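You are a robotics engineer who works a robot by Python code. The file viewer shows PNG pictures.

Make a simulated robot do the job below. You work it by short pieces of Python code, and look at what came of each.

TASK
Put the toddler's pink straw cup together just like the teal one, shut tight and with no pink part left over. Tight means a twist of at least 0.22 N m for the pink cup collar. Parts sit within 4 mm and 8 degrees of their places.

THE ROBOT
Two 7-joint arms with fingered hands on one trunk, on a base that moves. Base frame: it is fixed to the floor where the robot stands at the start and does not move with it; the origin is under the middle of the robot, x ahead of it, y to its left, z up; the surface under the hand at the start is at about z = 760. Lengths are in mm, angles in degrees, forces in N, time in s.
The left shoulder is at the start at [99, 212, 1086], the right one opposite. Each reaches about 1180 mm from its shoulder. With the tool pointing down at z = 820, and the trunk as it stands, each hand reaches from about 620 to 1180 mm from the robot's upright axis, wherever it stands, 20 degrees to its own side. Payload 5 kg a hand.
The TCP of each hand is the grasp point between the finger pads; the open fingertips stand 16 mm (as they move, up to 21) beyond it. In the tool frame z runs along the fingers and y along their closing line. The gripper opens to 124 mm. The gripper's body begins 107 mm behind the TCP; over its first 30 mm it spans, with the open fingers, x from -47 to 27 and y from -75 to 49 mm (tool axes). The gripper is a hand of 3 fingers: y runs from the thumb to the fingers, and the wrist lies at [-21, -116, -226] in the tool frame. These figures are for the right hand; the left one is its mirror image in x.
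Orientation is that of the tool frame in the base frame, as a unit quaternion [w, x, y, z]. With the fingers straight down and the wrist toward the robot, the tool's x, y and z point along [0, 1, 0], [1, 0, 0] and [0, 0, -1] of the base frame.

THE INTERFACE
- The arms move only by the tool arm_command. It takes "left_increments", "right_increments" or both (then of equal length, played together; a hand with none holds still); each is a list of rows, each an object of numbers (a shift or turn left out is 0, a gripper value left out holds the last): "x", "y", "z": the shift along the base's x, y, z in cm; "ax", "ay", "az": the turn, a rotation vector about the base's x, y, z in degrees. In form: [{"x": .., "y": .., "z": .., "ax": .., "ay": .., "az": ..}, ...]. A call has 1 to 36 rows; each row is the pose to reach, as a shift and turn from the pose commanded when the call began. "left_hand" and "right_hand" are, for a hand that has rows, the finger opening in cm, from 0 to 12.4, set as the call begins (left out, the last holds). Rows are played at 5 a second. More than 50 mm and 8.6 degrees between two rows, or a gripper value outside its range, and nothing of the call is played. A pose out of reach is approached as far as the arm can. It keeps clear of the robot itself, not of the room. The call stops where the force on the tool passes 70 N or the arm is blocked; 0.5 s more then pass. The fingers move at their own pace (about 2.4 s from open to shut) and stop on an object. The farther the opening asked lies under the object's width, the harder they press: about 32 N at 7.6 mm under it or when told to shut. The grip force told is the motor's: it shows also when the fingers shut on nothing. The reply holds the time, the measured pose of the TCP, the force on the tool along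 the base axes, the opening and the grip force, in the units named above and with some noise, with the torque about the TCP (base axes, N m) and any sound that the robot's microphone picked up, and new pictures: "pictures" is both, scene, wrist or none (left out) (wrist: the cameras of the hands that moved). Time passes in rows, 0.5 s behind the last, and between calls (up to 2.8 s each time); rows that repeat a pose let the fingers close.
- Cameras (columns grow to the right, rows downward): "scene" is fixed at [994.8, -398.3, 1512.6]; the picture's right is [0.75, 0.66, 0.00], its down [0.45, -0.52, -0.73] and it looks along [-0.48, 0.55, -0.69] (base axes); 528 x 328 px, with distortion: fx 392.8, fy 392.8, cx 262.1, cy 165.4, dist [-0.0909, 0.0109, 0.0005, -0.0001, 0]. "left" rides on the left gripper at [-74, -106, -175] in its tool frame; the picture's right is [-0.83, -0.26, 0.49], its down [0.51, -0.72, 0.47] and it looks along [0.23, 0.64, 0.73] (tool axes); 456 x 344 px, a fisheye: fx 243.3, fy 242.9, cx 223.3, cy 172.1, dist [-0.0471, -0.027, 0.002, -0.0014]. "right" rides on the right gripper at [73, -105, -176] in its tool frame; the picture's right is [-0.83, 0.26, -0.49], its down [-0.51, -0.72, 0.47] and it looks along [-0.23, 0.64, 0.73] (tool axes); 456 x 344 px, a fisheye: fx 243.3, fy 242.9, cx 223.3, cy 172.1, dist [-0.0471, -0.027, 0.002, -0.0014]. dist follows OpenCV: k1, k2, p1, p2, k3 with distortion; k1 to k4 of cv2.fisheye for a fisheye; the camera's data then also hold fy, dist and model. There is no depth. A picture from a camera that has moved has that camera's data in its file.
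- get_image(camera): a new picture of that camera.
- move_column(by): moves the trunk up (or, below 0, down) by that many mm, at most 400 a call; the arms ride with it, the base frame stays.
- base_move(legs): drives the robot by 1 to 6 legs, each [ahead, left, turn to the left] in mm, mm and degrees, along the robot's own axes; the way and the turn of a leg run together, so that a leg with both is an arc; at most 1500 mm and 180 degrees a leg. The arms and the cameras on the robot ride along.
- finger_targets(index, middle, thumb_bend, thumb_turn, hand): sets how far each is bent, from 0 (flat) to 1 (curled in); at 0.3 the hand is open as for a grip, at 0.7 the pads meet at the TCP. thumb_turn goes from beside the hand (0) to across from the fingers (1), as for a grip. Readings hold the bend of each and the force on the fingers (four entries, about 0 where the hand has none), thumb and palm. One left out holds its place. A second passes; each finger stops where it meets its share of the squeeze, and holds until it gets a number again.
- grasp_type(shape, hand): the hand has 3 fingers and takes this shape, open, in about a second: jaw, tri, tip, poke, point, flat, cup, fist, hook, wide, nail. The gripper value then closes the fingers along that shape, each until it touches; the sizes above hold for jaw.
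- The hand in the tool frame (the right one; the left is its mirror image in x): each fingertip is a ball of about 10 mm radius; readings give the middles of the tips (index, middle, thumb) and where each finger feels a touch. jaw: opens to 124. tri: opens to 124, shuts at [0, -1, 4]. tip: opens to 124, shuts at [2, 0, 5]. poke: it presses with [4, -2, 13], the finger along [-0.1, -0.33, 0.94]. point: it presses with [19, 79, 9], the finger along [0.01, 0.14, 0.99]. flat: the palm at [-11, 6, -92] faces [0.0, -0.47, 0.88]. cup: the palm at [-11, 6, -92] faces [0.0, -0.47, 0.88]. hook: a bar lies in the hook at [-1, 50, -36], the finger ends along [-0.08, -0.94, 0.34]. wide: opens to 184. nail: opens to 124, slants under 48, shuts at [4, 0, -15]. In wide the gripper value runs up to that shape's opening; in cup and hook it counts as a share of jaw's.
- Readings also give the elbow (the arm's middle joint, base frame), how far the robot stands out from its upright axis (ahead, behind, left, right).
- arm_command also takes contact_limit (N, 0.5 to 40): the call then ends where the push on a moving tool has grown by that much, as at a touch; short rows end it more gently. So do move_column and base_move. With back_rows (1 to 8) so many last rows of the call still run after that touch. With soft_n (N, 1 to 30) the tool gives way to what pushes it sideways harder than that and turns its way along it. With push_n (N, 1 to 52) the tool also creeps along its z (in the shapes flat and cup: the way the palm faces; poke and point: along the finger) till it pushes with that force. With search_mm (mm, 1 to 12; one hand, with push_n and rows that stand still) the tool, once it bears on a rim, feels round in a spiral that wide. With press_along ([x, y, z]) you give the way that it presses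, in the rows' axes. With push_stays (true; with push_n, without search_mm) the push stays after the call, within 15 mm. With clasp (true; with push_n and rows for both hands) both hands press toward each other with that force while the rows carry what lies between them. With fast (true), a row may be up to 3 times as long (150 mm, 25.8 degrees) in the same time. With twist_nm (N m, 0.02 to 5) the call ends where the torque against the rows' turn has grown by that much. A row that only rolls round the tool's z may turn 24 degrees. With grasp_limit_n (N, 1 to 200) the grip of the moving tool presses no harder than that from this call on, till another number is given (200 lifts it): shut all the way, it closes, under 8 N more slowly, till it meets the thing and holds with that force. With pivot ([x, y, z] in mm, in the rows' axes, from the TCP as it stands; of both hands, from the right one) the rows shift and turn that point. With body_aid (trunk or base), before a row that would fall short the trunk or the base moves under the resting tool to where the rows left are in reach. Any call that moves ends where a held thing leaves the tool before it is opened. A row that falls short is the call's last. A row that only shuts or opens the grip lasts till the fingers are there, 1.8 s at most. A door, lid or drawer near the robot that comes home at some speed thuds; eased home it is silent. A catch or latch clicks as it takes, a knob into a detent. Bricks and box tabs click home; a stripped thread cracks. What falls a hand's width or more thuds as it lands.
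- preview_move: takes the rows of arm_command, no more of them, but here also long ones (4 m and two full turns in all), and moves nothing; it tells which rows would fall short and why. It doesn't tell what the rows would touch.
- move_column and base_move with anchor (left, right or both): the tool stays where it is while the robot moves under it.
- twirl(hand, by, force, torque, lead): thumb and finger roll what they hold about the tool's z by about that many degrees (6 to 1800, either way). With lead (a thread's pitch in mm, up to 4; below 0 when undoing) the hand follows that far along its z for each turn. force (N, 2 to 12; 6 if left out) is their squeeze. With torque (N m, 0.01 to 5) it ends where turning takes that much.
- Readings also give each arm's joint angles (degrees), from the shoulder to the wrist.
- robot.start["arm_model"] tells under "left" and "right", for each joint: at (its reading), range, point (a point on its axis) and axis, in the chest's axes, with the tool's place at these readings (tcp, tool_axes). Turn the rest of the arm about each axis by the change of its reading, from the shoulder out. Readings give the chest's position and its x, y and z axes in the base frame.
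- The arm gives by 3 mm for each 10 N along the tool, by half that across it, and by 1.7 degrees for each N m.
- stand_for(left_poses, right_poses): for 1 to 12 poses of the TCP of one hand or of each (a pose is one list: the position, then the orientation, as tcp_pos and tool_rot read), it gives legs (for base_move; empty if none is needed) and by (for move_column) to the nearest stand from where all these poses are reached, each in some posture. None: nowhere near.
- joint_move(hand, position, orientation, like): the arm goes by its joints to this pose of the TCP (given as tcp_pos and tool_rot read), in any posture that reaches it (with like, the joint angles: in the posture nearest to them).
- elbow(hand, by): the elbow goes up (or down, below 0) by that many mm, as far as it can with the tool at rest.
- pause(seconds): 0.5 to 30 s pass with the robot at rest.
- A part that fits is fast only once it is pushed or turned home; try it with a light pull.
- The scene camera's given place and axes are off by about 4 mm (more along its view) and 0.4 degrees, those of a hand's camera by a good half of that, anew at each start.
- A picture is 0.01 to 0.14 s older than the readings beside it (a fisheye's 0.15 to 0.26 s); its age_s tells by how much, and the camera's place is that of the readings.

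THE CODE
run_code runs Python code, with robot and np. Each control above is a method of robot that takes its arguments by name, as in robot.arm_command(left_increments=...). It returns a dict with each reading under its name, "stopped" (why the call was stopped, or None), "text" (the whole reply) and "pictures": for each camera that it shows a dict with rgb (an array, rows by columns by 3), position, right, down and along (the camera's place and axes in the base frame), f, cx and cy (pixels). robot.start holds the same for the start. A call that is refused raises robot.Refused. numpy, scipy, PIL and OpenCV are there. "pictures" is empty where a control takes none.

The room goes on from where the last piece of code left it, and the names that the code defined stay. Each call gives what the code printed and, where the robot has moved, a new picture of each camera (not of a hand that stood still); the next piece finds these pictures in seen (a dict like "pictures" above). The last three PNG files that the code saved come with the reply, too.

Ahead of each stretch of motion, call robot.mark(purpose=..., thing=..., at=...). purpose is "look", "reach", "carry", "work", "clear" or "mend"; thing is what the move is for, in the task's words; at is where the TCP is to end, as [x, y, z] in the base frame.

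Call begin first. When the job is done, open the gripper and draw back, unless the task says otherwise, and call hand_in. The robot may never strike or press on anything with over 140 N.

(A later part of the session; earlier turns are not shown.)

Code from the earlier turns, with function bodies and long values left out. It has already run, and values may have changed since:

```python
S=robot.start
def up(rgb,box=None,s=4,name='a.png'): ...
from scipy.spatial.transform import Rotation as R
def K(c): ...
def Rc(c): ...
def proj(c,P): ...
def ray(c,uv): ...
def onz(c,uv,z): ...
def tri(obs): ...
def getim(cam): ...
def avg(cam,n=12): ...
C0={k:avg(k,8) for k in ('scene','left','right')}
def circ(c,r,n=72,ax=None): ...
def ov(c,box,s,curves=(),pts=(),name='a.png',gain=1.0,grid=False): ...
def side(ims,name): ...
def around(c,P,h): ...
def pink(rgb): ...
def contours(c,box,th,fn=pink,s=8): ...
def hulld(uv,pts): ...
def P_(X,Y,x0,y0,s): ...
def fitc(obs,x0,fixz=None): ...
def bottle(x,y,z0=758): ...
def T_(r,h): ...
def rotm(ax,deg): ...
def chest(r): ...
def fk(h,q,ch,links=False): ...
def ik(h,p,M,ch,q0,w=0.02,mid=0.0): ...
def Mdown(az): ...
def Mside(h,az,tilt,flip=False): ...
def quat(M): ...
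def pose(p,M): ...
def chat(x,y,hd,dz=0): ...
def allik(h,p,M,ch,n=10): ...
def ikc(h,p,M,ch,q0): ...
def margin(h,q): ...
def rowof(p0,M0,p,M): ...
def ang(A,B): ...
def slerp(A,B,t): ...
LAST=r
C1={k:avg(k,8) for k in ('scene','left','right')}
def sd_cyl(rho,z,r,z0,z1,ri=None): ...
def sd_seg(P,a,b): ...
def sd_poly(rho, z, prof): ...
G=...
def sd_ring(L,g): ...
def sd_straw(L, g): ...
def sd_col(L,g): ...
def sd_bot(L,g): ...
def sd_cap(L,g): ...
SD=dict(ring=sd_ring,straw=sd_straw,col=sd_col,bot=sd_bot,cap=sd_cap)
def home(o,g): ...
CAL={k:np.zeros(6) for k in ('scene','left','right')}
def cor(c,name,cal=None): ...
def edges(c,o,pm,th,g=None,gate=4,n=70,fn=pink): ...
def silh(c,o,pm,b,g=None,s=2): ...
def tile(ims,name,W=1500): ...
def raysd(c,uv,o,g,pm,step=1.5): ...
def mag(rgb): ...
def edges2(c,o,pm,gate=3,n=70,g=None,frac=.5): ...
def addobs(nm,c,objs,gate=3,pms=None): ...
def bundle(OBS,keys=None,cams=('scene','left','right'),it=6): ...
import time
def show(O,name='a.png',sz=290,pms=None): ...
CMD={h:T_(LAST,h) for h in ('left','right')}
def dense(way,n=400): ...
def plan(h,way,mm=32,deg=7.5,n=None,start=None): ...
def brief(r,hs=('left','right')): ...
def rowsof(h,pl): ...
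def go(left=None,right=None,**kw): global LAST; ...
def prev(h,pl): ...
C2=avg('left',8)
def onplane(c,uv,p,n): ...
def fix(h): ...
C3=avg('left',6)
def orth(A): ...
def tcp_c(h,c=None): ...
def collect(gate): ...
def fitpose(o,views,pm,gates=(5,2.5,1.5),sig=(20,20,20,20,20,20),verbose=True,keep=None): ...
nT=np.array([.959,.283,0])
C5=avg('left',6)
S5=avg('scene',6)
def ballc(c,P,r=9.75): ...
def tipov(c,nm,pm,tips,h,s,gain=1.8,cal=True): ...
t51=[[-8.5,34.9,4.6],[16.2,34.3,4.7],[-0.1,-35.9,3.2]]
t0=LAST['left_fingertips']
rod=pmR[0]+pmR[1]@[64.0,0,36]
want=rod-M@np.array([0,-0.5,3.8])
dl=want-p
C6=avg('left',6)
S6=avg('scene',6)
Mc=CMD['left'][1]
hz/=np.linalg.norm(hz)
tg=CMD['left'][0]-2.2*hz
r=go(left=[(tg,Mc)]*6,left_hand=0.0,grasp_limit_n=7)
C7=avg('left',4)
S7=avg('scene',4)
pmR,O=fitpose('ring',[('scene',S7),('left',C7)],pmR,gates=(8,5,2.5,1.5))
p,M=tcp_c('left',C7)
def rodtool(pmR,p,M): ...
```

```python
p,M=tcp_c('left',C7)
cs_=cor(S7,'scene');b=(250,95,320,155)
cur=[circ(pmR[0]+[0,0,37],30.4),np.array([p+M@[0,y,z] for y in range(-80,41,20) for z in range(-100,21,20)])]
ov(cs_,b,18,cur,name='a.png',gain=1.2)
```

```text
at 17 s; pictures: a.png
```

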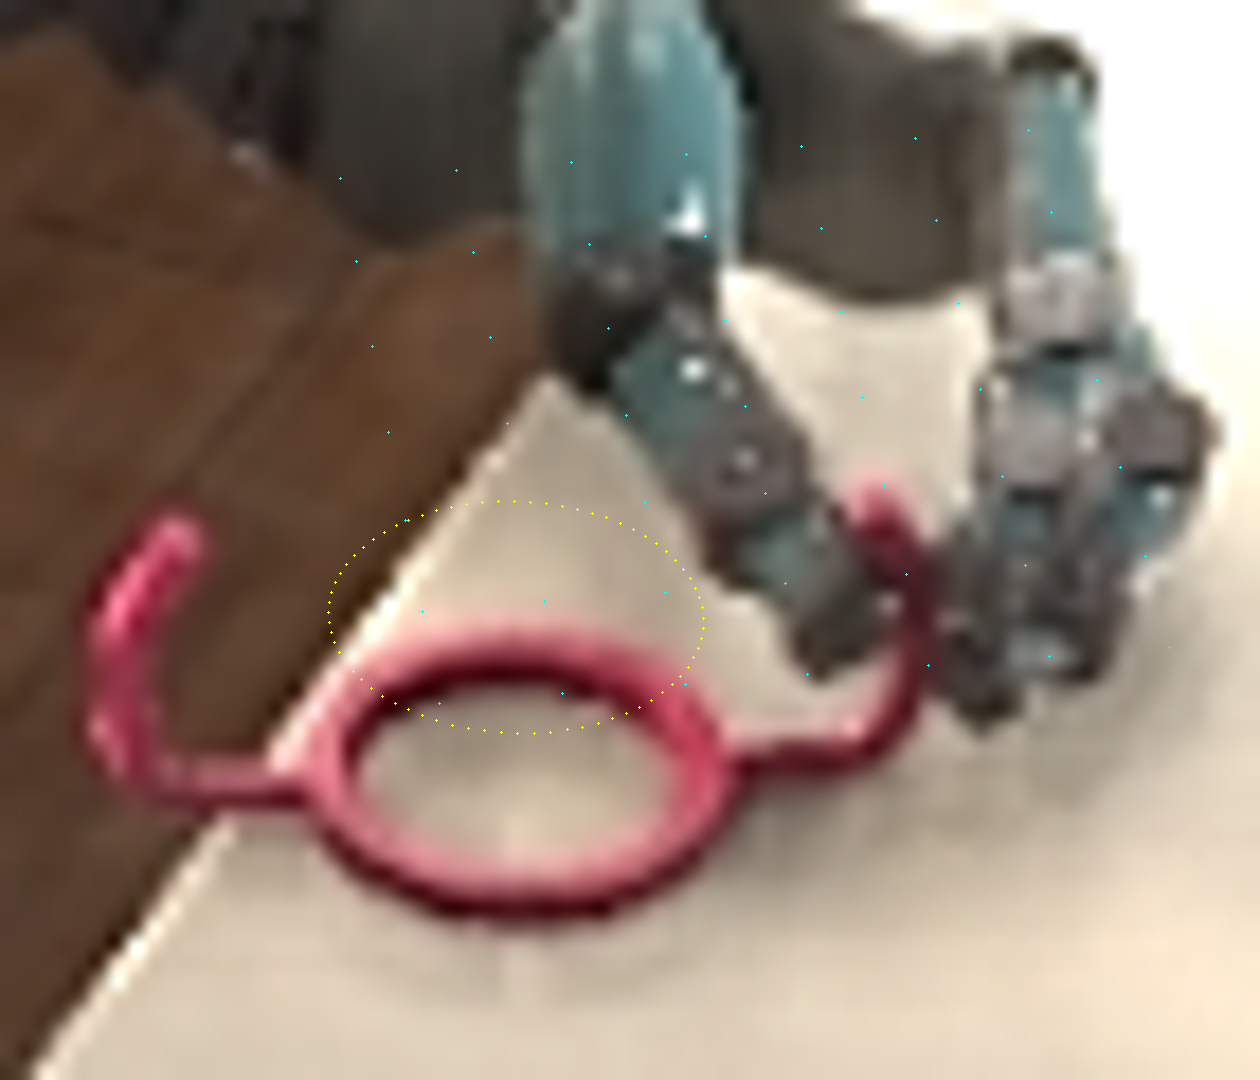

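```python
Mc=CMD['left'][1]
robot.mark(purpose='carry',thing='pink handle ring',at=[578,-154,860])
p,M=tcp_c('left',C7);IH=((pmR[0]-p)@M,M.T@pmR[1]);print(IH)
r=go(left=plan('left',[(CMD['left'][0]+[8,-4,50],Mc)],mm=12),grasp_limit_n=10)
def inhand(h,o,IH,others=('scene',),gates=(8,5,2.5,1.5),n=4,sz=740,**kw):
    c=avg(h,n);p,M=tcp_c(h,c);V=[(h,c)]+[(k,avg(k,n)) for k in others]
    pm,O=fitpose(o,V,(p+M@IH[0],M@IH[1]),gates=gates,**kw);show(O,sz=sz,pms={o:pm})
    I2=((pm[0]-p)@M,M.T@pm[1]);print('in hand',I2[0].round(1),'moved',(I2[0]-IH[0]).round(1),round(ang(I2[1],IH[1]),1));return I2,pm,V
IH,pmR,V=inhand('left','ring',IH)
```

```text
(array([ 35.39524509, -65.19262094,   9.72980032]), array([[ 0.00209018,  0.17874098, -0.98389394],
       [ 0.99919481,  0.03904855,  0.00921652],
       [ 0.04006701, -0.98312099, -0.17851544]]))
t 19.0 stopped: None
left [478.4 370.5 847. ] err [ 2.8 -3.   1. ] 0.2 F [0.8, -0.2, 0.0] T [0.02, 0.01, 0.0] w 1.8 g 10.1 ff [6.4, 2.9, 0.0, 0.1, 9.7, 0.0] q [37.2, 18.5, 18.3, 120.3, 37.3, -44.7, 70.6] el [-143.3, 375.5, 638.6]
left_touch : [[-4.7, 2.1, 3.9], [16.3, 2.4, 5.2], [-0.2, -6.3, 2.2]]
left joints allow a turn about the tool's z of : [330.0, -120.0]
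ring p [434.2 323.4 808.7] z [0.003 0.002 1.   ] x [ 0.735  0.678 -0.004] sd [0.3 0.3 0.3 0.4 0.4 0.7] med 0.42 [140, 140]
in hand [ 39.  -64.8   5.5] moved [ 3.6  0.4 -4.2] 3.4
at 19 s; pictures: scene, left, a.png
```

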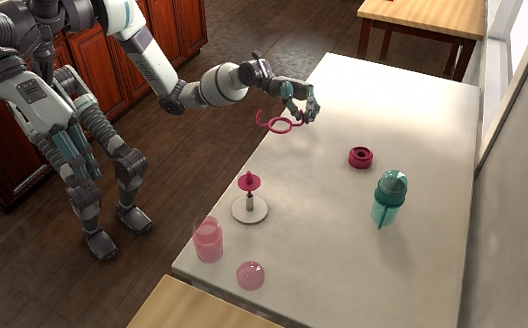

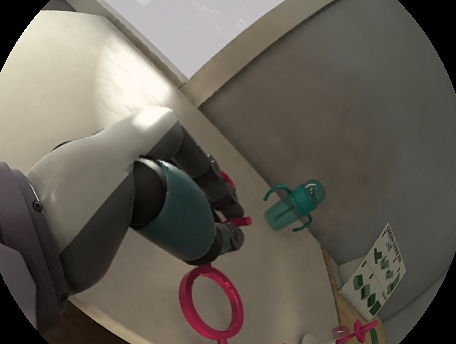

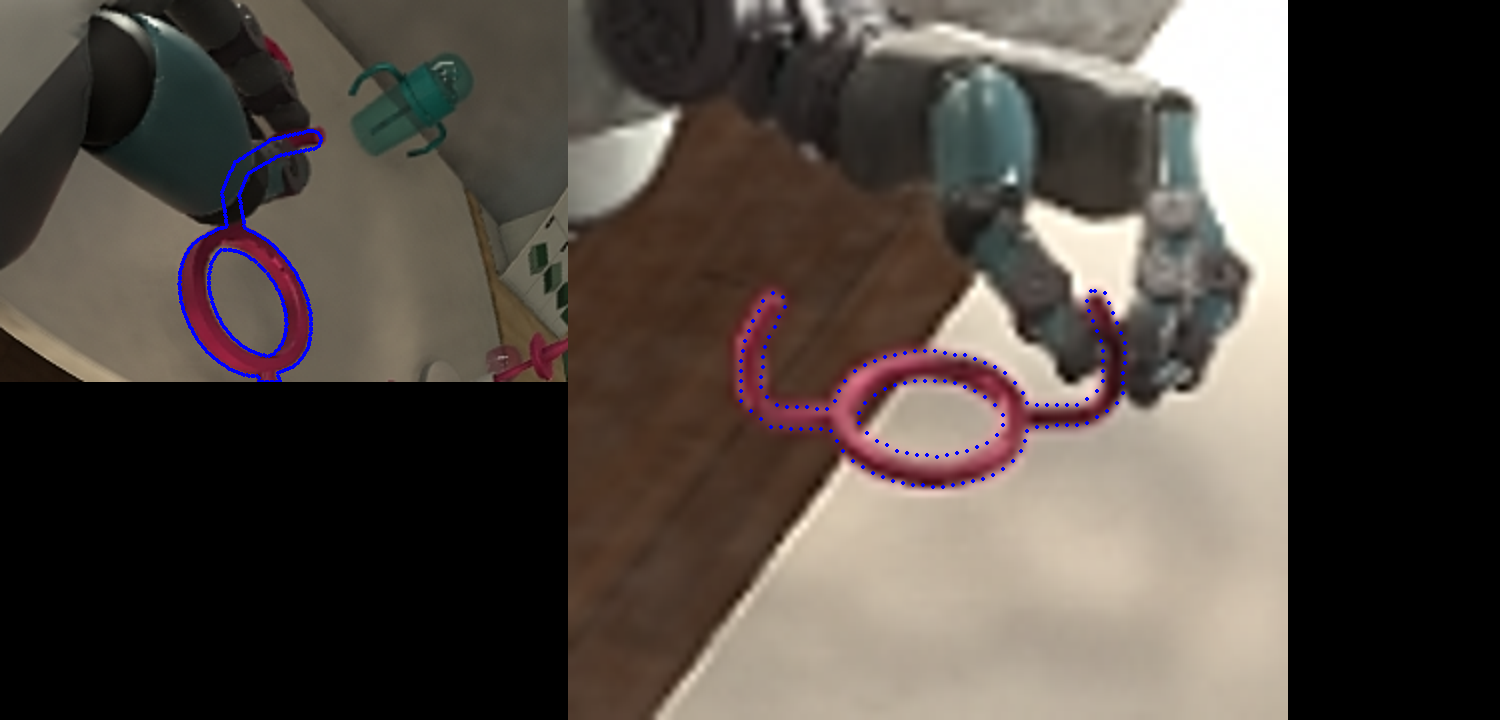

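```python
OFF={'left':np.array([3.0,-3.0,0.3]),'right':np.zeros(3)}  # readings minus my bookkeeping
CMD['left']=(CMD['left'][0]+OFF['left'],CMD['left'][1])
def toolfor(IH,p,M):
    Mt=M@IH[1].T;return np.array(p)-Mt@IH[0],Mt
RrT=rotm([0,0,1],-82)@rotm([1,0,0],180)
rimz=G['tz']+G['bot_h']
pH,MH=toolfor(IH,[G['bot_x'],G['bot_y'],rimz+8.5+14],RrT);print(pH,MH.round(2))
Mc=CMD['left'][1];rv=R.from_matrix(MH@Mc.T).as_rotvec();a_=np.degrees(np.linalg.norm(rv));ax_=rv/np.linalg.norm(rv)
if ax_[0]<0: ax_=-ax_;a_=360-a_
print(ax_,a_)
way=[(np.array(pp,float),rotm(ax_,a_*t)@Mc) for t,pp in [(.1,(500,345,895)),(.3,(520,305,930)),(.55,(535,245,945)),(.8,(545,165,952)),(.96,(550,70,952)),(1,(562,-70,940)),(1,pH+[-1,6,38])]]+[(pH,MH)]
pl=plan('left',way,mm=28,deg=7.0);print(len(pl));prev('left',pl)
RP=np.array([[r_*s,0,h_] for s in(1,-1) for r_,h_ in((35,0),(55,4),(65,15),(65,37),(57,58))]+[[0,35,0],[0,-35,0]])
HP=np.array([[x,y,z] for x in(-31,40) for y,z in((50,-45),(-50,-60),(0,15),(49,-107),(-75,-137))]+[[-90,-106,-175],[21,-116,-226]])
for p,M in pl[::2]:
    W=(RP@IH[1].T+IH[0])@M.T+p;Hh=HP@M.T+p;A=np.vstack([W,Hh])
    d=lambda x,y,r,z:np.hypot(np.maximum(np.hypot(A[:,0]-x,A[:,1]-y)-r,0),np.maximum(A[:,2]-z,0)).min().round(0)
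    print(p.round(0),'ring low',W[:,2].min().round(0),'hand low',Hh[:,2].min().round(0),'straw',d(553,62,27,895),'bot',d(572,-89,31,863),'n',((p+M@IH[0])@nT-463).round(0))
```

```text
[ 575.99146891 -153.55835298  845.33222804] [[-0.17  0.04  0.98]
 [-0.01 -1.    0.04]
 [ 0.98 -0.01  0.17]]
[ 0.94168579 -0.33648823 -0.0018815 ] 180.35022895624255
38
left hand would fall short: row 30, 31, 32, 33, 34, 35, 36 (row 30: joint 2, 7 at its end (1 is at the shoulder); short by 5.0 mm and 57.0 degrees; another posture of the arm reaches the last pose; with body_aid the robot looks for a place from which the rows are in reach)
[482. 367. 854.] ring low 811.0 hand low 812.0 straw 223.0 bot 369.0 n 48.0
[496. 350. 887.] ring low 827.0 hand low 846.0 straw 211.0 bot 357.0 n 63.0
[507. 334. 908.] ring low 827.0 hand low 869.0 straw 203.0 bot 341.0 n 76.0
[514. 320. 921.] ring low 824.0 hand low 885.0 straw 194.0 bot 333.0 n 89.0
[520. 304. 930.] ring low 821.0 hand low 896.0 straw 188.0 bot 329.0 n 100.0
[526. 287. 936.] ring low 819.0 hand low 906.0 straw 172.0 bot 323.0 n 110.0
[530. 270. 941.] ring low 822.0 hand low 915.0 straw 154.0 bot 306.0 n 119.0
[534. 251. 944.] ring low 828.0 hand low 894.0 straw 136.0 bot 288.0 n 126.0
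[538. 230. 947.] ring low 837.0 hand low 871.0 straw 118.0 bot 269.0 n 130.0
[541. 208. 950.] ring low 847.0 hand low 851.0 straw 100.0 bot 250.0 n 132.0
[543. 183. 952.] ring low 862.0 hand low 838.0 straw 81.0 bot 218.0 n 131.0
[546. 152. 952.] ring low 880.0 hand low 830.0 straw 58.0 bot 182.0 n 125.0
[548. 114. 952.] ring low 902.0 hand low 828.0 straw 34.0 bot 145.0 n 114.0
[550.  63. 952.] ring low 921.0 hand low 830.0 straw 28.0 bot 101.0 n 100.0
[554.   9. 950.] ring low 926.0 hand low 830.0 straw 31.0 bot 65.0 n 87.0
[559. -45. 944.] ring low 925.0 hand low 826.0 straw 30.0 bot 47.0 n 75.0
[566. -97. 931.] ring low 912.0 hand low 813.0 straw 21.0 bot 40.0 n 67.0
[ 573. -139.  898.] ring low 880.0 hand low 780.0 straw 46.0 bot 21.0 n 62.0
[ 576. -153.  855.] ring low 837.0 hand low 737.0 straw 60.0 bot 23.0 n 60.0
at 19 s; pictures: scene
```

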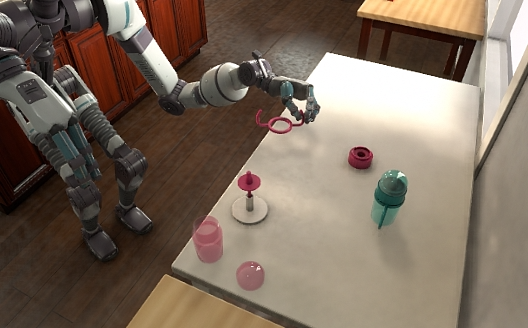

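```python
def rowsof(h,pl):
    rows=[];last=np.zeros(3)
    for a in pl:
        w=rowof(*CMD[h],*a);v=np.array([w['ax'],w['ay'],w['az']]);n=np.linalg.norm(v)
        if n>90:
            v2=v*(n-360)/n
            if np.linalg.norm(v2-last)<np.linalg.norm(v-last): v=v2
        w['ax'],w['ay'],w['az']=map(float,v);last=v;rows.append(w)
    return rows
way=[(np.array(pp,float),rotm(ax_,a_*t)@Mc) for t,pp in [(.1,(500,345,895)),(.3,(520,305,930)),(.55,(535,245,945)),(.8,(545,165,952)),(.96,(550,70,955)),(1,(564,-90,945)),(1,pH+[0,0,50])]]+[(pH,MH)]
pl=plan('left',way,mm=32,deg=7.6);print(len(pl));prev('left',pl)
```

```text
35
every row is in reach
at 19 s; pictures: scene
```

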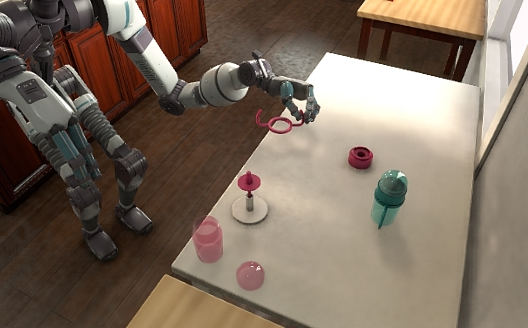

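```python
way=way[:-1]+[(pH+[0,0,14],MH)]
pl=plan('left',way,mm=32,deg=7.6);print(len(pl))
robot.mark(purpose='carry',thing='pink handle ring',at=(pH-[0,0,40]).round().tolist())
r=go(left=pl)
IH,pmR,V=inhand('left','ring',IH,others=('scene','right'),sz=490)
```

```text
34
t 26.3 stopped: None
left [ 574.9 -151.3  860.2] err [-1.1  2.3  0.9] 0.2 F [0.3, -0.1, -0.4] T [-0.02, 0.01, 0.0] w 1.0 g 9.8 ff [7.3, 1.5, 0.1, 0.0, 9.1, 0.1] q [79.8, 19.5, -63.3, 101.9, -34.5, -31.3, -19.7] el [145.9, 342.2, 765.0]
left_touch : [[-4.3, 2.4, 4.2], [14.1, 1.5, 6.5], [0.0, -5.8, 3.6]]
left joints allow a turn about the tool's z of : [190.0, -300.0]
ring p [570.6 -86.7 894.2] z [-0.001 -0.063 -0.998] x [ 0.147 -0.987  0.062] sd [0.2 0.2 0.2 0.3 0.3 0.3] med 0.54 [140, 140, 140]
in hand [ 33.1 -67.2   4.4] moved [-5.8 -2.4 -1.2] 3.6
at 26 s; pictures: scene, left, a.png
```

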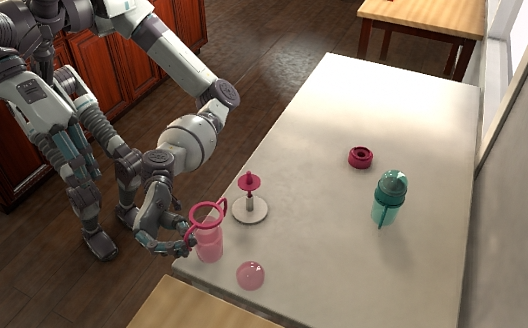

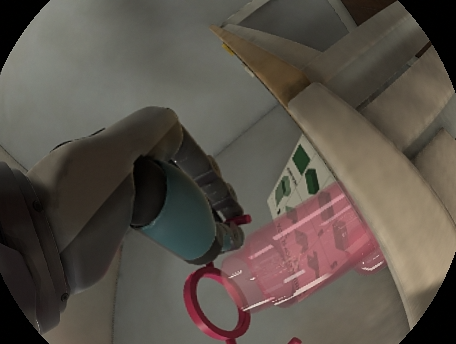

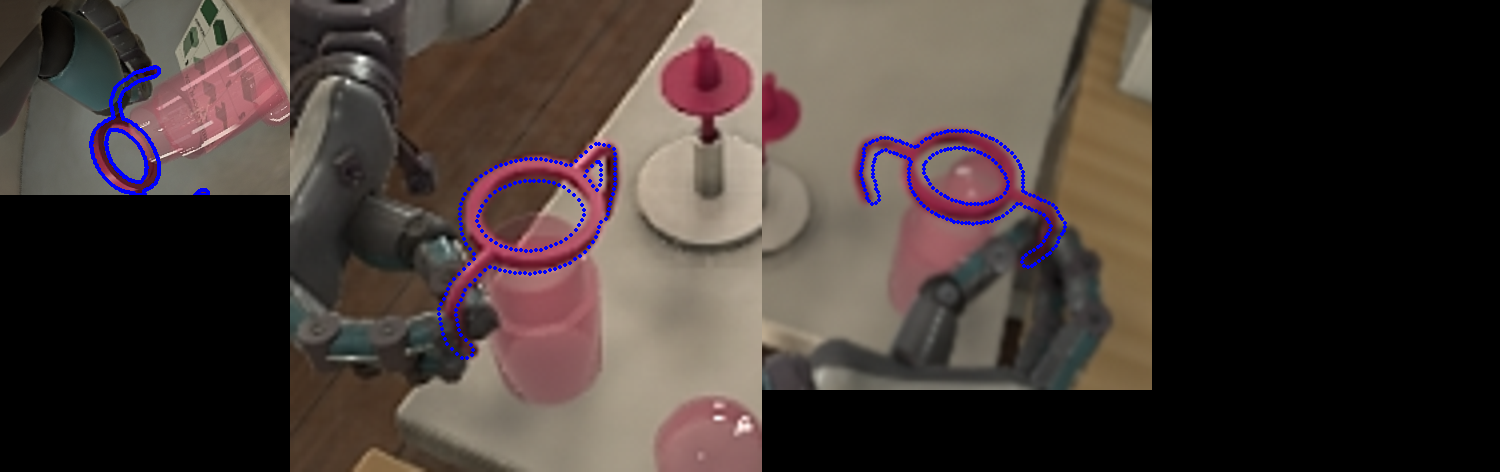

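```python
C8=V[0][1];cc=cor(C8,'left');b=(175,170,400,344)
ov(C8,b,6,pts=np.vstack([silh(cc,'bot',home('bot',G),b,s=1)[::2],silh(cc,'ring',pmR,b,s=1)[::2]]),name='a.png',gain=1.5)
up(np.clip(C8['rgb']*1.6,0,255).astype(np.uint8),(175,225,310,344),9,'b.png')
```

```text
at 26 s; pictures: a.png, b.png
```

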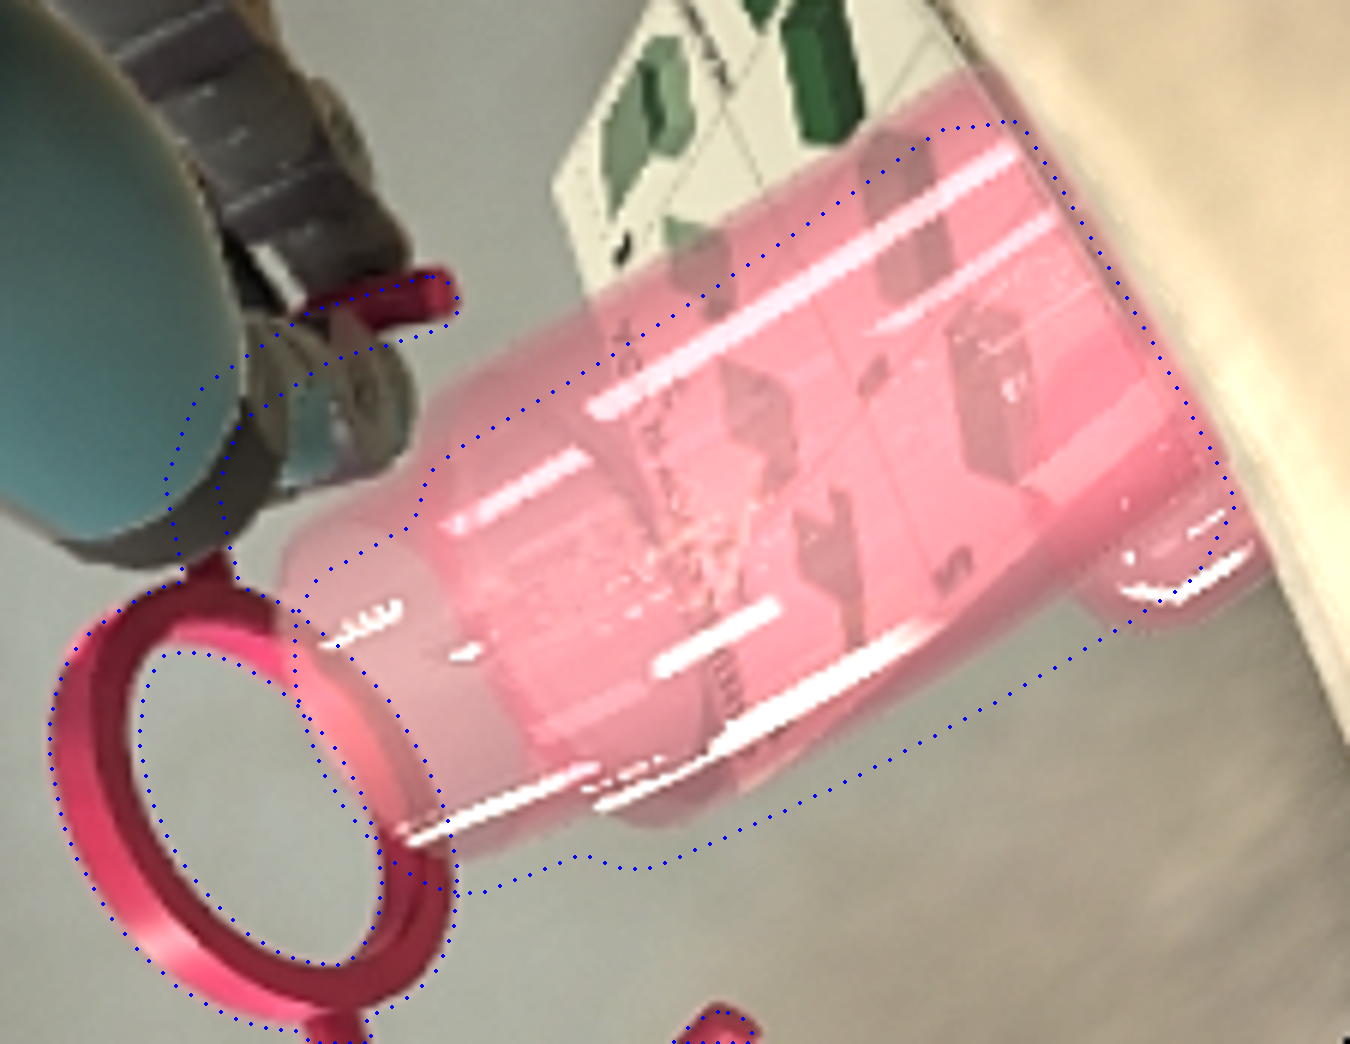

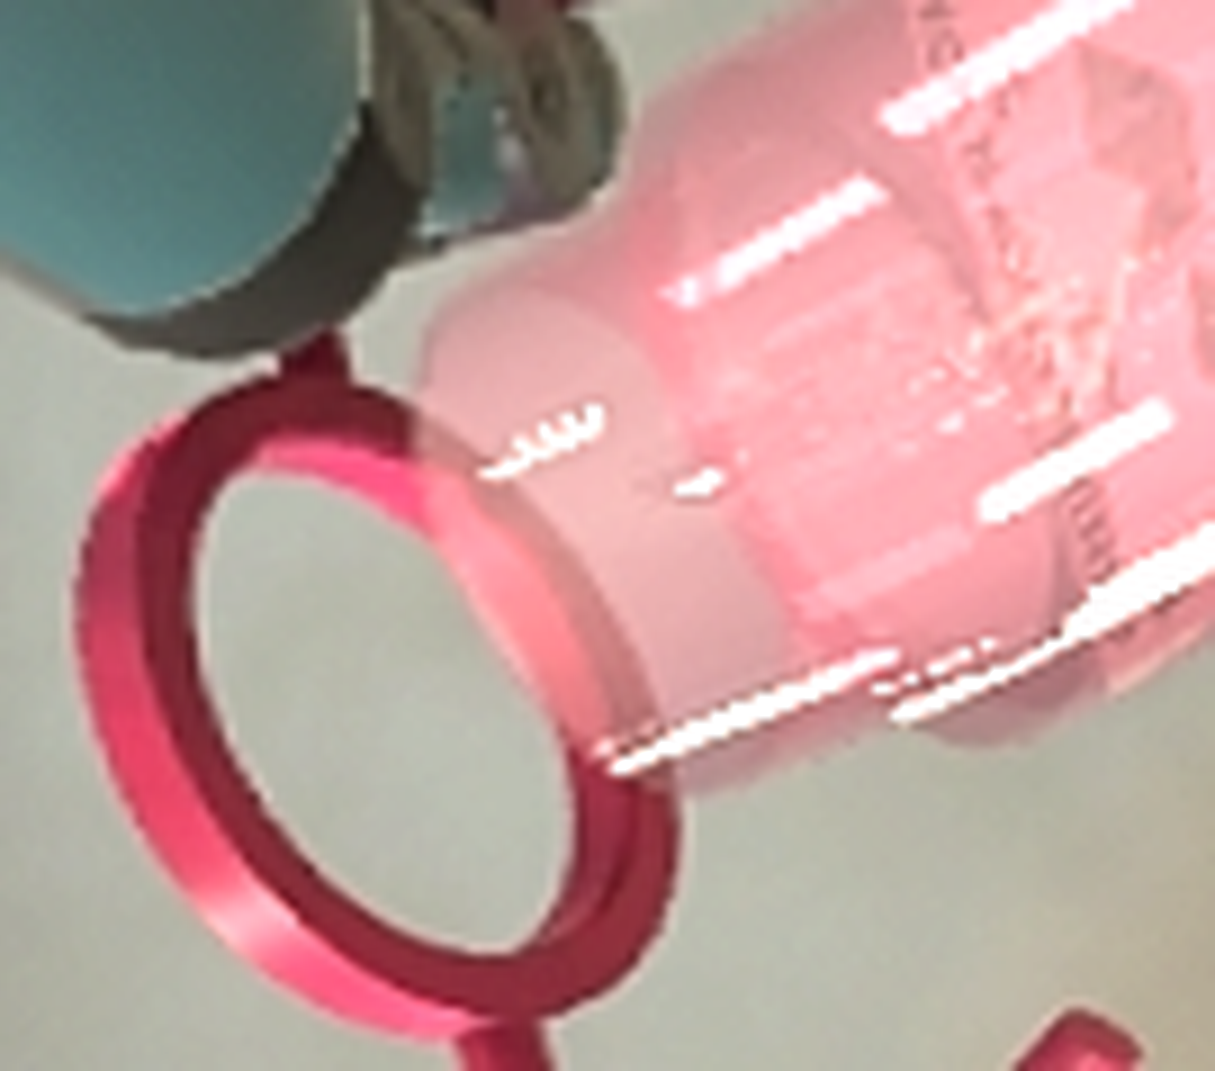

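```python
# general adjustment: X holds all numbers; views have own small offsets
X={};MU={};SG={}
def par(k,v,s,mu=None): X[k]=float(v);MU[k]=float(v if mu is None else mu);SG[k]=s
SHP=dict(ring=['ring_ro','ring_ri','ring_t','h1r','h1z','h2r','h2z','h3r','h3z','h4r','h4z','rod'],straw=['disc_r','sp_h','sp_r'],col=['col_r','col_h','col_r2','col_h2'],bot=['bot_r0','bot_r','bot_hs','bot_rn','bot_h'],cap=['cap_r','cap_h','cap_h0'])
for o in SHP:
    for k in SHP[o]: par(k,G[k],3)
par('tz',G['tz'],3,760)
for cn in CAL:
    for i in range(6): par(f'{cn}{i}',CAL[cn][i],([4,4,7,.4,.4,.4] if cn=='scene' else [2.3,2.3,3,.25,.25,.25])[i],0)
INST={};VW={};OB=[]
def inst(name,o,pm,ontable=False,sig=(20,20,20,20,20,20)):
    INST[name]=(o,np.array(pm[0],float),pm[1],ontable)
    for i in range(6):
        if (ontable and i in(2,3,4)) or (o!='ring' and i==5) or sig[i]==0: X[f'{name}.{i}']=0.;SG.pop(f'{name}.{i}',None)
        else: par(f'{name}.{i}',0,sig[i])
def ipose(name,X_=None):
    X_=X_ or X;o,p,M,t=INST[name];x=np.array([X_[f'{name}.{i}'] for i in range(6)]);p=p+x[:3]
    if t: p[2]=X_['tz']
    return p,R.from_rotvec(np.radians(x[3:])).as_matrix()@M
def view(vid,cn,c,off=(0,0,0)):
    VW[vid]=(cn,c)
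    if cn!='scene':
        for i in range(3): par(f'{vid}~{i}',off[i],2.0,0)
        for i in range(3,6): par(f'{vid}~{i}',0,.12,0)
def vcam(vid,X_=None):
    X_=X_ or X;cn,c=VW[vid];e=np.array([X_[f'{cn}{i}'] for i in range(6)])
    if cn!='scene': e[3:]+=[X_[f'{vid}~{i}'] for i in(3,4,5)]
    d=cor(c,cn,{cn:e})
    if cn!='scene': d['position']=d['position']+[X_[f'{vid}~{i}'] for i in range(3)]
    return d
def obs(vid,name,gate=3,uv=None,n=70,keep=None):
    o=INST[name][0];G.update({k:X[k] for k in SHP[o]})
    u,b=edges2(vcam(vid),o,ipose(name),gate,n=n if o!='ring' else 2*n)
    if uv is not None: u=np.array(uv,float)
    if keep is not None and len(u): u=u[keep(u)]
    OB[:]=[a for a in OB if a[:2]!=(vid,name)]
    if len(u)>6:
        OB.append((vid,name,u,b,uv is None,keep))
        if f'd:{vid}:{name}' not in X: par(f'd:{vid}:{name}',0,.25)
def solve(sel=None,free=None,it=4,c_=.6):
    O=[a for a in OB if sel is None or sel(a)]
    def deps(a):
        vid,name=a[:2];cn=VW[vid][0]
        ks=SHP[INST[name][0]]+(['tz'] if INST[name][3] else [])+[f'{cn}{i}' for i in range(6)]+[f'{vid}~{i}' for i in range(6)]+[f'{name}.{i}' for i in range(6)]+[f'd:{vid}:{name}']
        return [k for k in ks if k in SG and (free is None or free(k))]
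    keys=sorted({k for a in O for k in deps(a)});ix={k:i for i,k in enumerate(keys)}
    def r1(a,X_): return raysd(vcam(a[0],X_),a[2],INST[a[1]][0],X_,ipose(a[1],X_),3.0)-X_[f'd:{a[0]}:{a[1]}']
    sg=np.array([SG[k] for k in keys],float)
    for _ in range(it):
        H=np.diag(1/sg**2);gr=np.array([X[k]-MU[k] for k in keys])/sg**2;med=[]
        for a in O:
            ks=deps(a);r0=r1(a,X);J=np.zeros((len(r0),len(ks)))
            for j,k in enumerate(ks):
                e=.02 if SG[k]<1 else .2;Y=dict(X);Y[k]+=e;J[:,j]=(r1(a,Y)-r0)/e
            w=1/(1+(r0/c_)**2);i=[ix[k] for k in ks]
            H[np.ix_(i,i)]+=J.T@(J*w[:,None]);gr[i]+=J.T@(w*r0);med.append(round(float(np.median(np.abs(r0))),2))
        for k,d in zip(keys,np.linalg.solve(H,gr)): X[k]-=d
    G.update({k:X[k] for o in SHP for k in SHP[o]});G['tz']=X['tz']
    for cn in CAL: CAL[cn]=np.array([X[f'{cn}{i}'] for i in range(6)])
    return dict(zip([a[0]+':'+a[1] for a in O],med))
def redo(gate,sel=None):
    for a in list(OB):
        if a[4] and (sel is None or sel(a)): obs(a[0],a[1],gate,keep=a[5])
def report(names=None,vs=None):
    for n in names or INST: p,M=ipose(n);print(n,p.round(1),'z',M[:,2].round(3),'x',M[:,0].round(3))
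    print({v:[round(X[f'{v}~{i}'],1) for i in range(3)] for v in (vs or VW) if VW[v][0]!='scene'})
def showv(pairs,name='a.png',sz=490,gain=1.3):
    ims=[]
    for vid,names in pairs:
        c=vcam(vid);bs=[edges2(c,INST[n][0],ipose(n))[1] for n in names];b=(min(x[0] for x in bs),min(x[1] for x in bs),max(x[2] for x in bs),max(x[3] for x in bs))
        pts=np.vstack([silh(c,INST[n][0],ipose(n),b,s=1) for n in names]);k=max(1,sz//max(b[2]-b[0],b[3]-b[1]))
        ims.append(ov(c,b,k,pts=pts[::max(1,6//k)],name=None,gain=gain))
    tile(ims,name)
inst('ring0','ring',home('ring',G),True)
for o in('col','bot','cap'): inst(o+'0',o,home(o,G),True)
inst('straw0','straw',home('straw',G),sig=(20,20,20,3,3,0))
for vid,cn,c in[('s1','scene',C1['scene']),('l0','left',C0['left']),('l1','left',C1['left']),('r0','right',C0['right']),('r1','right',C1['right']),('l2','left',C2),('l3','left',C3)]:
    view(vid,cn,c)
    for o in SD:
        if (vid=='r0' and o in('ring','col','straw')) or (vid in('l2','l3','r1') and o=='cap'): continue
        obs(vid,o+'0',2,n=50)
inst('ring8','ring',pmR)
view('l8','left',C8,(0,5,0));view('s8','scene',V[1][1]);view('r8','right',V[2][1])
bp=[P_(*p,175,170,6) for p in [(965,70),(860,130),(740,205),(595,295),(500,352),(450,382),(425,412),(340,500),(300,523),(282,555),(278,590),(470,863),(530,843),(590,815),(620,823),(665,827),(735,795),(830,740),(950,667),(1060,592)]]
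obs('l8','bot0',uv=bp*2);obs('l8','ring8',7);obs('s8','ring8',3);obs('r8','ring8',3)
for n in('straw0','col0'): obs('r8',n,2)
t=time.time();solve(c_=2,it=3);redo(2);m=solve();print(time.time()-t,m);report();print({k:round(G[k],1) for o in SHP for k in SHP[o]},G['tz'],CAL)
showv([('l8',['bot0','ring8']),('s8',['bot0','ring8']),('r8',['bot0','ring8'])],sz=900)
```

```text
29.42443299293518 {'l8:bot0': 0.86, 's1:ring0': 0.12, 's1:straw0': 0.16, 's1:col0': 0.17, 's1:bot0': 0.42, 's1:cap0': 0.1, 'l0:ring0': 0.14, 'l0:straw0': 0.11, 'l0:col0': 0.22, 'l0:bot0': 0.31, 'l0:cap0': 0.15, 'l1:ring0': 0.17, 'l1:straw0': 0.08, 'l1:col0': 0.14, 'l1:bot0': 0.22, 'l1:cap0': 0.15, 'r0:bot0': 0.64, 'r0:cap0': 0.15, 'r1:ring0': 0.14, 'r1:straw0': 0.12, 'r1:col0': 0.12, 'r1:bot0': 0.47, 'l2:ring0': 0.15, 'l2:straw0': 0.13, 'l2:col0': 0.27, 'l2:bot0': 0.31, 'l3:ring0': 0.18, 'l3:straw0': 0.18, 'l3:col0': 0.25, 'l3:bot0': 0.23, 'l8:ring8': 0.22, 's8:ring8': 0.25, 'r8:ring8': 0.33, 'r8:straw0': 0.13, 'r8:col0': 0.15}
ring0 [498.6 280.1 760.7] z [0. 0. 1.] x [ 0.747 -0.665  0.   ]
col0 [663.3 397.9 760.7] z [0. 0. 1.] x [1. 0. 0.]
bot0 [572.2 -90.7 760.7] z [0. 0. 1.] x [1. 0. 0.]
cap0 [682.3 -76.8 760.7] z [0. 0. 1.] x [1. 0. 0.]
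straw0 [553.6  61.2 859.4] z [-0.027  0.03   0.999] x [1.    0.    0.027]
ring8 [570.  -83.  893.1] z [ 0.003 -0.07  -0.998] x [ 0.16  -0.985  0.07 ]
{'l0': [np.float64(0.9), np.float64(0.3), np.float64(0.1)], 'l1': [np.float64(0.4), np.float64(-0.4), np.float64(1.1)], 'r0': [np.float64(0.3), np.float64(-0.6), np.float64(0.2)], 'r1': [np.float64(0.1), np.float64(0.4), np.float64(-0.3)], 'l2': [np.float64(1.3), np.float64(-0.2), np.float64(0.7)], 'l3': [np.float64(-1.5), np.float64(2.3), np.float64(-0.4)], 'l8': [np.float64(0.9), np.float64(2.3), np.float64(0.7)], 'r8': [np.float64(0.5), np.float64(-0.4), np.float64(0.0)]}
{'ring_ro': np.float64(35.1), 'ring_ri': np.float64(27.3), 'ring_t': np.float64(8.1), 'h1r': np.float64(56.0), 'h1z': np.float64(4.4), 'h2r': np.float64(64.6), 'h2z': np.float64(13.7), 'h3r': np.float64(65.0), 'h3z': np.float64(36.7), 'h4r': np.float64(56.5), 'h4z': np.float64(55.4), 'rod': np.float64(3.9), 'disc_r': np.float64(26.4), 'sp_h': np.float64(35.3), 'sp_r': np.float64(11.1), 'col_r': np.float64(32.4), 'col_h': np.float64(26.3), 'col_r2': np.float64(26.4), 'col_h2': np.float64(31.8), 'bot_r0': np.float64(26.4), 'bot_r': np.float64(30.5), 'bot_hs': np.float64(76.9), 'bot_rn': np.float64(25.7), 'bot_h': np.float64(102.4), 'cap_r': np.float64(29.6), 'cap_h': np.float64(36.5), 'cap_h0': np.float64(15.2)} 760.6774069534367 {'scene': array([ 3.00208464, -2.61967784,  8.2834065 ,  0.09963471,  0.01494752,
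        0.0807252 ]), 'left': array([-2.59786243,  0.50186486,  1.29922859, -0.04683647,  0.19951303,
        0.10182434]), 'right': array([ 1.52424837,  1.98347833,  1.61586484, -0.02533713, -0.05784326,
       -0.20152537])}
at 26 s; pictures: none, as the robot has not moved
```

View /workdir/runs/start0/a.png

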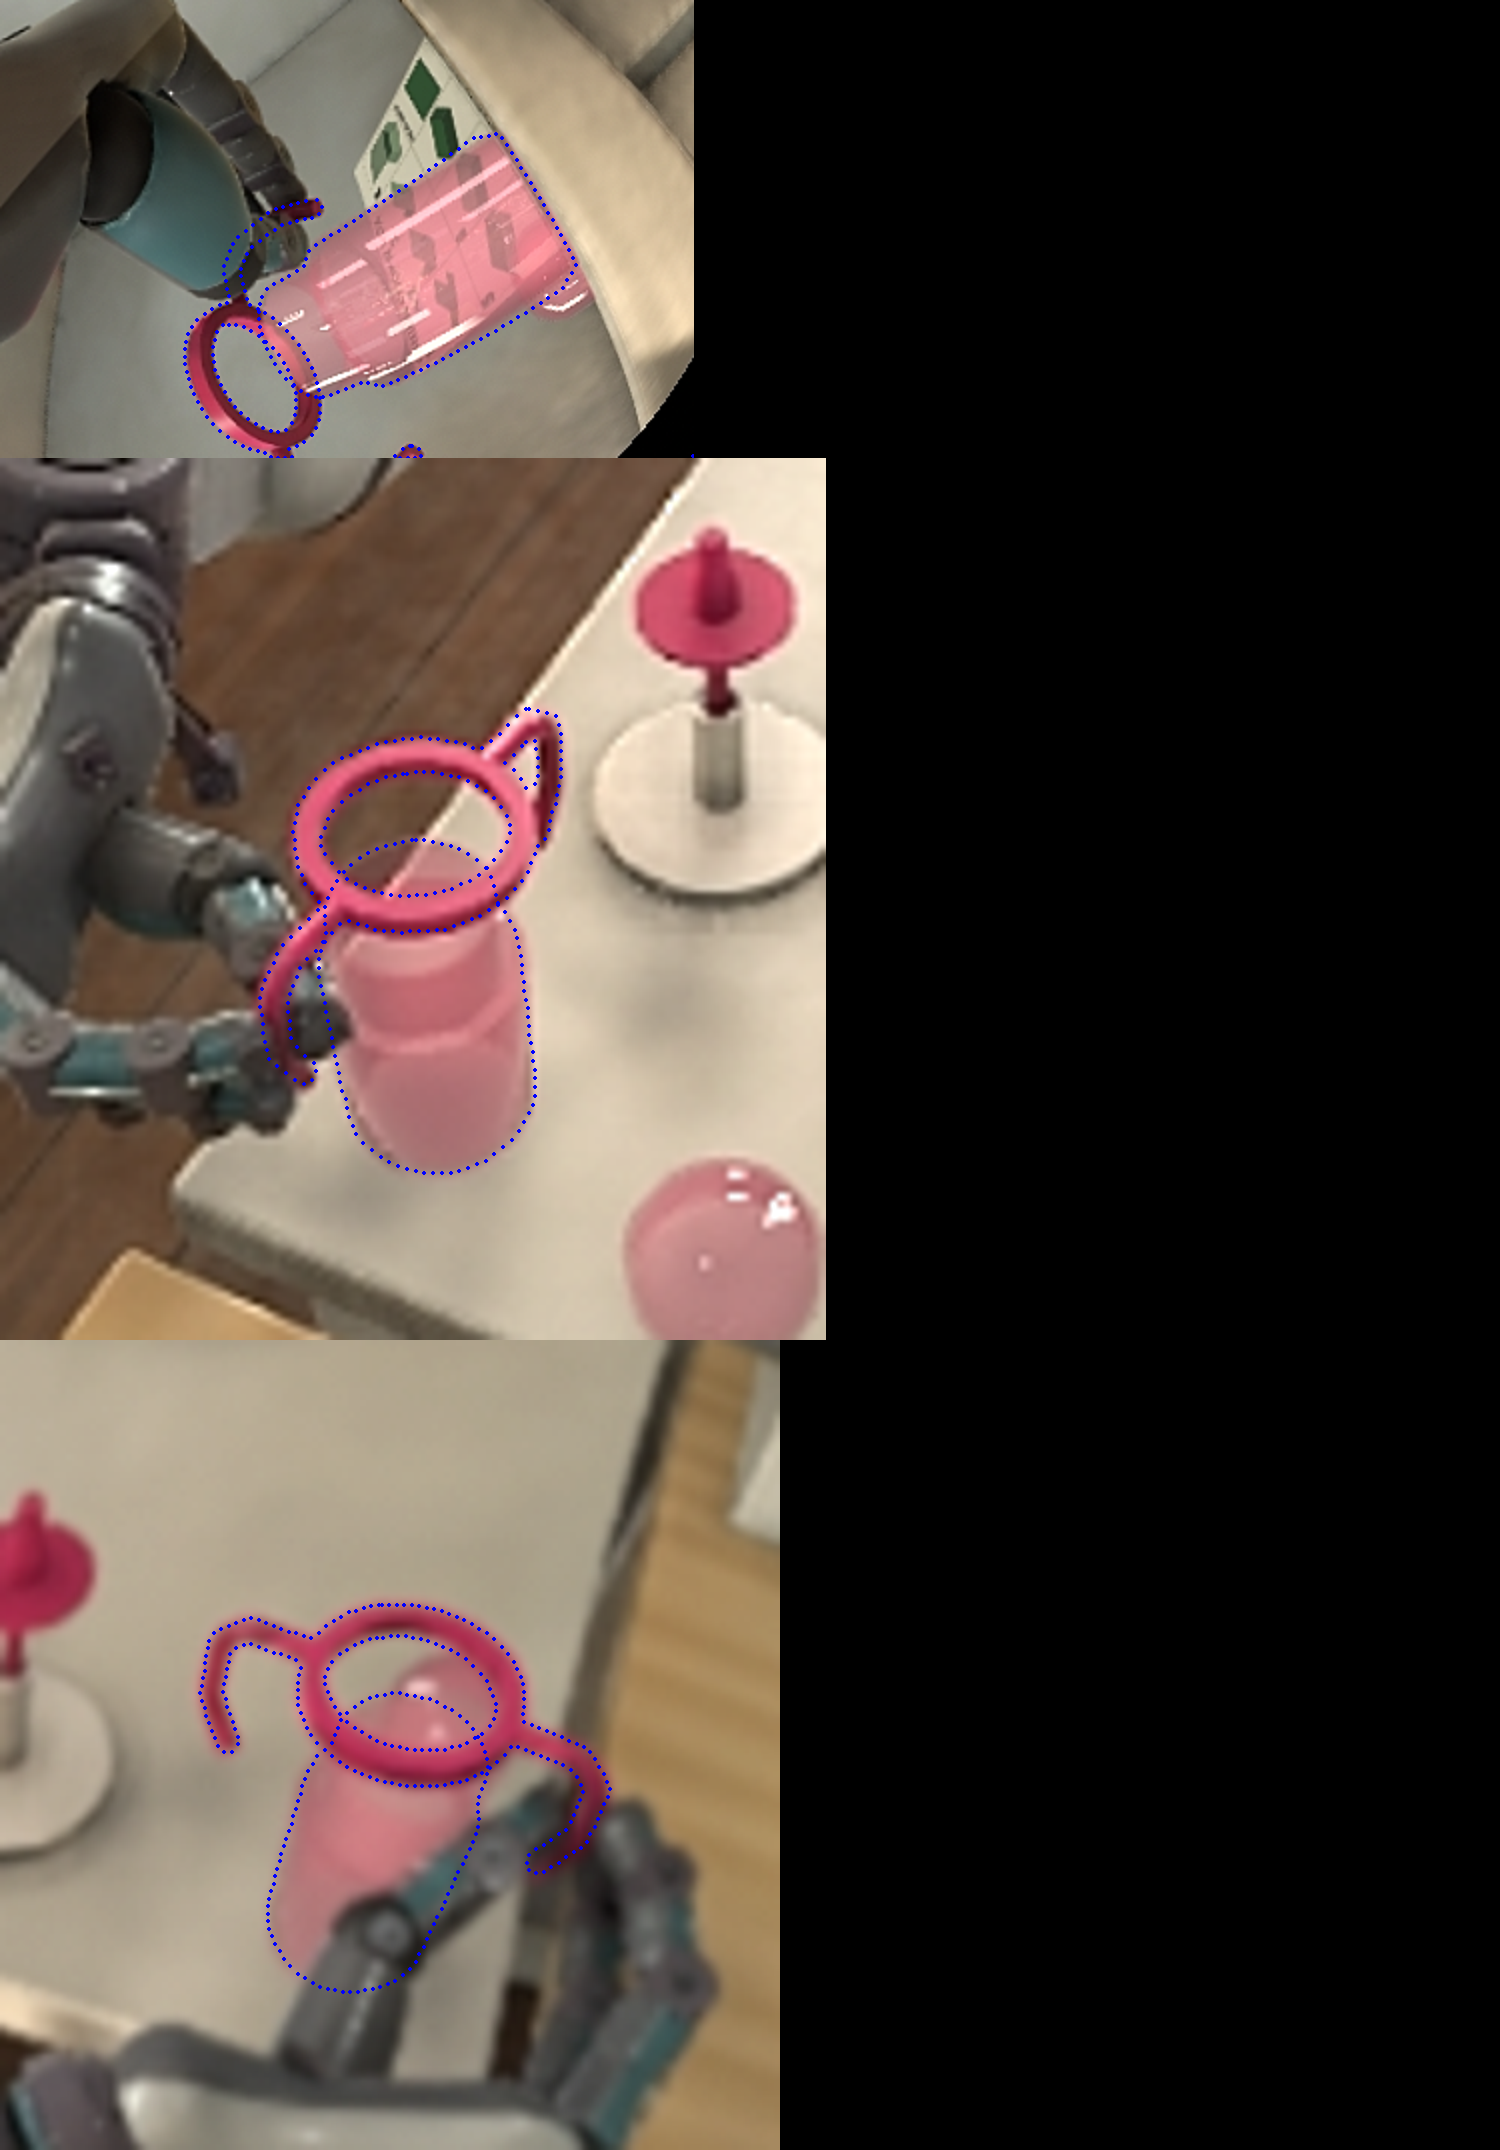

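```python
def sd_bot(L,g):
    rho=np.hypot(L[...,0],L[...,1]);z=L[...,2]
    return np.minimum(sd_poly(rho,z,[(g['bot_r0'],0),(g['bot_r1'],4),(g['bot_r'],g['bot_hs']-12),(g['bot_r']-.2,g['bot_hs']-3),(g['bot_r']-2.5,g['bot_hs'])]),sd_cyl(rho,z,g['bot_rn'],10,g['bot_h']))
SD['bot']=sd_bot;SHP['bot'].append('bot_r1');G['bot_r1']=28.;par('bot_r1',28,3)
isb=lambda a:a[1] in('bot0','ring8')
obs('s8','bot0',1.5);solve(isb,lambda k:k.startswith(('bot','ring8','l8','d:')));redo(1.5,isb);print(solve(isb,lambda k:k.startswith(('bot','ring8','l8','d:'))))
report(['bot0','ring8'],['l8']);print({k:round(G[k],1) for k in SHP['bot']})
def moveobj(h,pm,p,zdir):
    """tool pose that takes an object's origin to p and its z axis to zdir"""
    v=np.cross(pm[1][:,2],zdir);s=np.linalg.norm(v);D=rotm(v,np.degrees(np.arctan2(s,pm[1][:,2]@np.array(zdir,float)))) if s>1e-6 else np.eye(3)
    return np.array(p)+D@(CMD[h][0]-pm[0]),D@CMD[h][1]
BOT=ipose('bot0')[0];rimz=G['tz']+G['bot_h']
tp,tM=moveobj('left',ipose('ring8'),[BOT[0],BOT[1],rimz+8.1+3.5],[0,0,-1]);print(tp,tp-CMD['left'][0])
IH=((ipose('ring8')[0]-CMD['left'][0])@CMD['left'][1],CMD['left'][1].T@ipose('ring8')[1])
r=go(left=plan('left',[(tp+[0,0,8],tM),(tp,tM)],mm=7,deg=2))
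def snap(tag,cams=('left','scene','right'),n=4,off=None):
    for k in cams: view(k[0]+tag,k,avg(k,n),off=(off or {}).get(k,(0,0,0)))
def held(h,IH): return CMD[h][0]+CMD[h][1]@IH[0],CMD[h][1]@IH[1]
snap('9',off={'left':[X[f'l8~{i}'] for i in range(3)]});inst('ring9','ring',held('left',IH))
def local(pairs,freepre,gates=(5,2.5,1.5),keeps={}):
    for gt in gates:
        for v,n in pairs: obs(v,n,gt,keep=keeps.get((v,n)))
        m=solve(lambda a:a[:2] in pairs,lambda k:k.startswith(freepre+('d:',)),c_=gt/3,it=3)
    print(m)
local([('l9','ring9'),('s9','ring9'),('r9','ring9'),('l9','bot0'),('r9','straw0'),('r9','col0')],('ring9','l9','r9'))
report(['bot0','ring9'],['l9','r9']);showv([('l9',['bot0','ring9']),('s9',['bot0','ring9'])],sz=740)
```

```text
{'l8:bot0': 0.81, 's1:bot0': 0.11, 'l0:bot0': 0.09, 'l1:bot0': 0.09, 'r0:bot0': 0.23, 'r1:bot0': 0.22, 'l2:bot0': 0.31, 'l3:bot0': 0.12, 'l8:ring8': 0.23, 's8:ring8': 0.27, 'r8:ring8': 0.29, 's8:bot0': 0.14}
bot0 [572.  -90.6 760.7] z [0. 0. 1.] x [1. 0. 0.]
ring8 [570.1 -82.8 893.1] z [-0.    -0.07  -0.998] x [ 0.161 -0.985  0.069]
{'l8': [np.float64(0.6), np.float64(2.5), np.float64(0.5)]}
{'bot_r0': np.float64(26.1), 'bot_r': np.float64(32.2), 'bot_hs': np.float64(77.3), 'bot_rn': np.float64(25.4), 'bot_h': np.float64(102.2), 'bot_r1': np.float64(27.8)}
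[ 577.85644595 -158.79875313  835.85632466] [  1.86497704  -5.24040015 -23.47590337]
t 27.7 stopped: None
left [ 575.1 -156.8  836.5] err [-2.8  2.   0.6] 0.1 F [0.5, 0.2, -0.4] T [-0.02, -0.03, -0.01] w 1.0 g 10.2 ff [7.4, 1.5, 0.1, 0.1, 9.0, 0.1] q [80.5, 19.6, -65.6, 100.3, -33.5, -31.6, -22.2] el [146.7, 341.3, 763.8]
left_touch : [[-4.5, 1.6, 3.4], [13.5, 0.8, 5.9], [-0.3, -6.0, 4.1]]
left joints allow a turn about the tool's z of : [180.0, -300.0]
{'l9:ring9': 0.22, 's9:ring9': 0.37, 'r9:ring9': 0.32, 'l9:bot0': 0.36, 'r9:straw0': 0.15, 'r9:col0': 0.13}
bot0 [572.  -90.6 760.7] z [0. 0. 1.] x [1. 0. 0.]
ring9 [571.9 -91.6 875.5] z [-0.009  0.001 -1.   ] x [ 0.161 -0.987 -0.003]
{'l9': [np.float64(-0.1), np.float64(0.4), np.float64(2.0)], 'r9': [np.float64(0.1), np.float64(-0.9), np.float64(0.1)]}
at 28 s; pictures: scene, left, a.png
```

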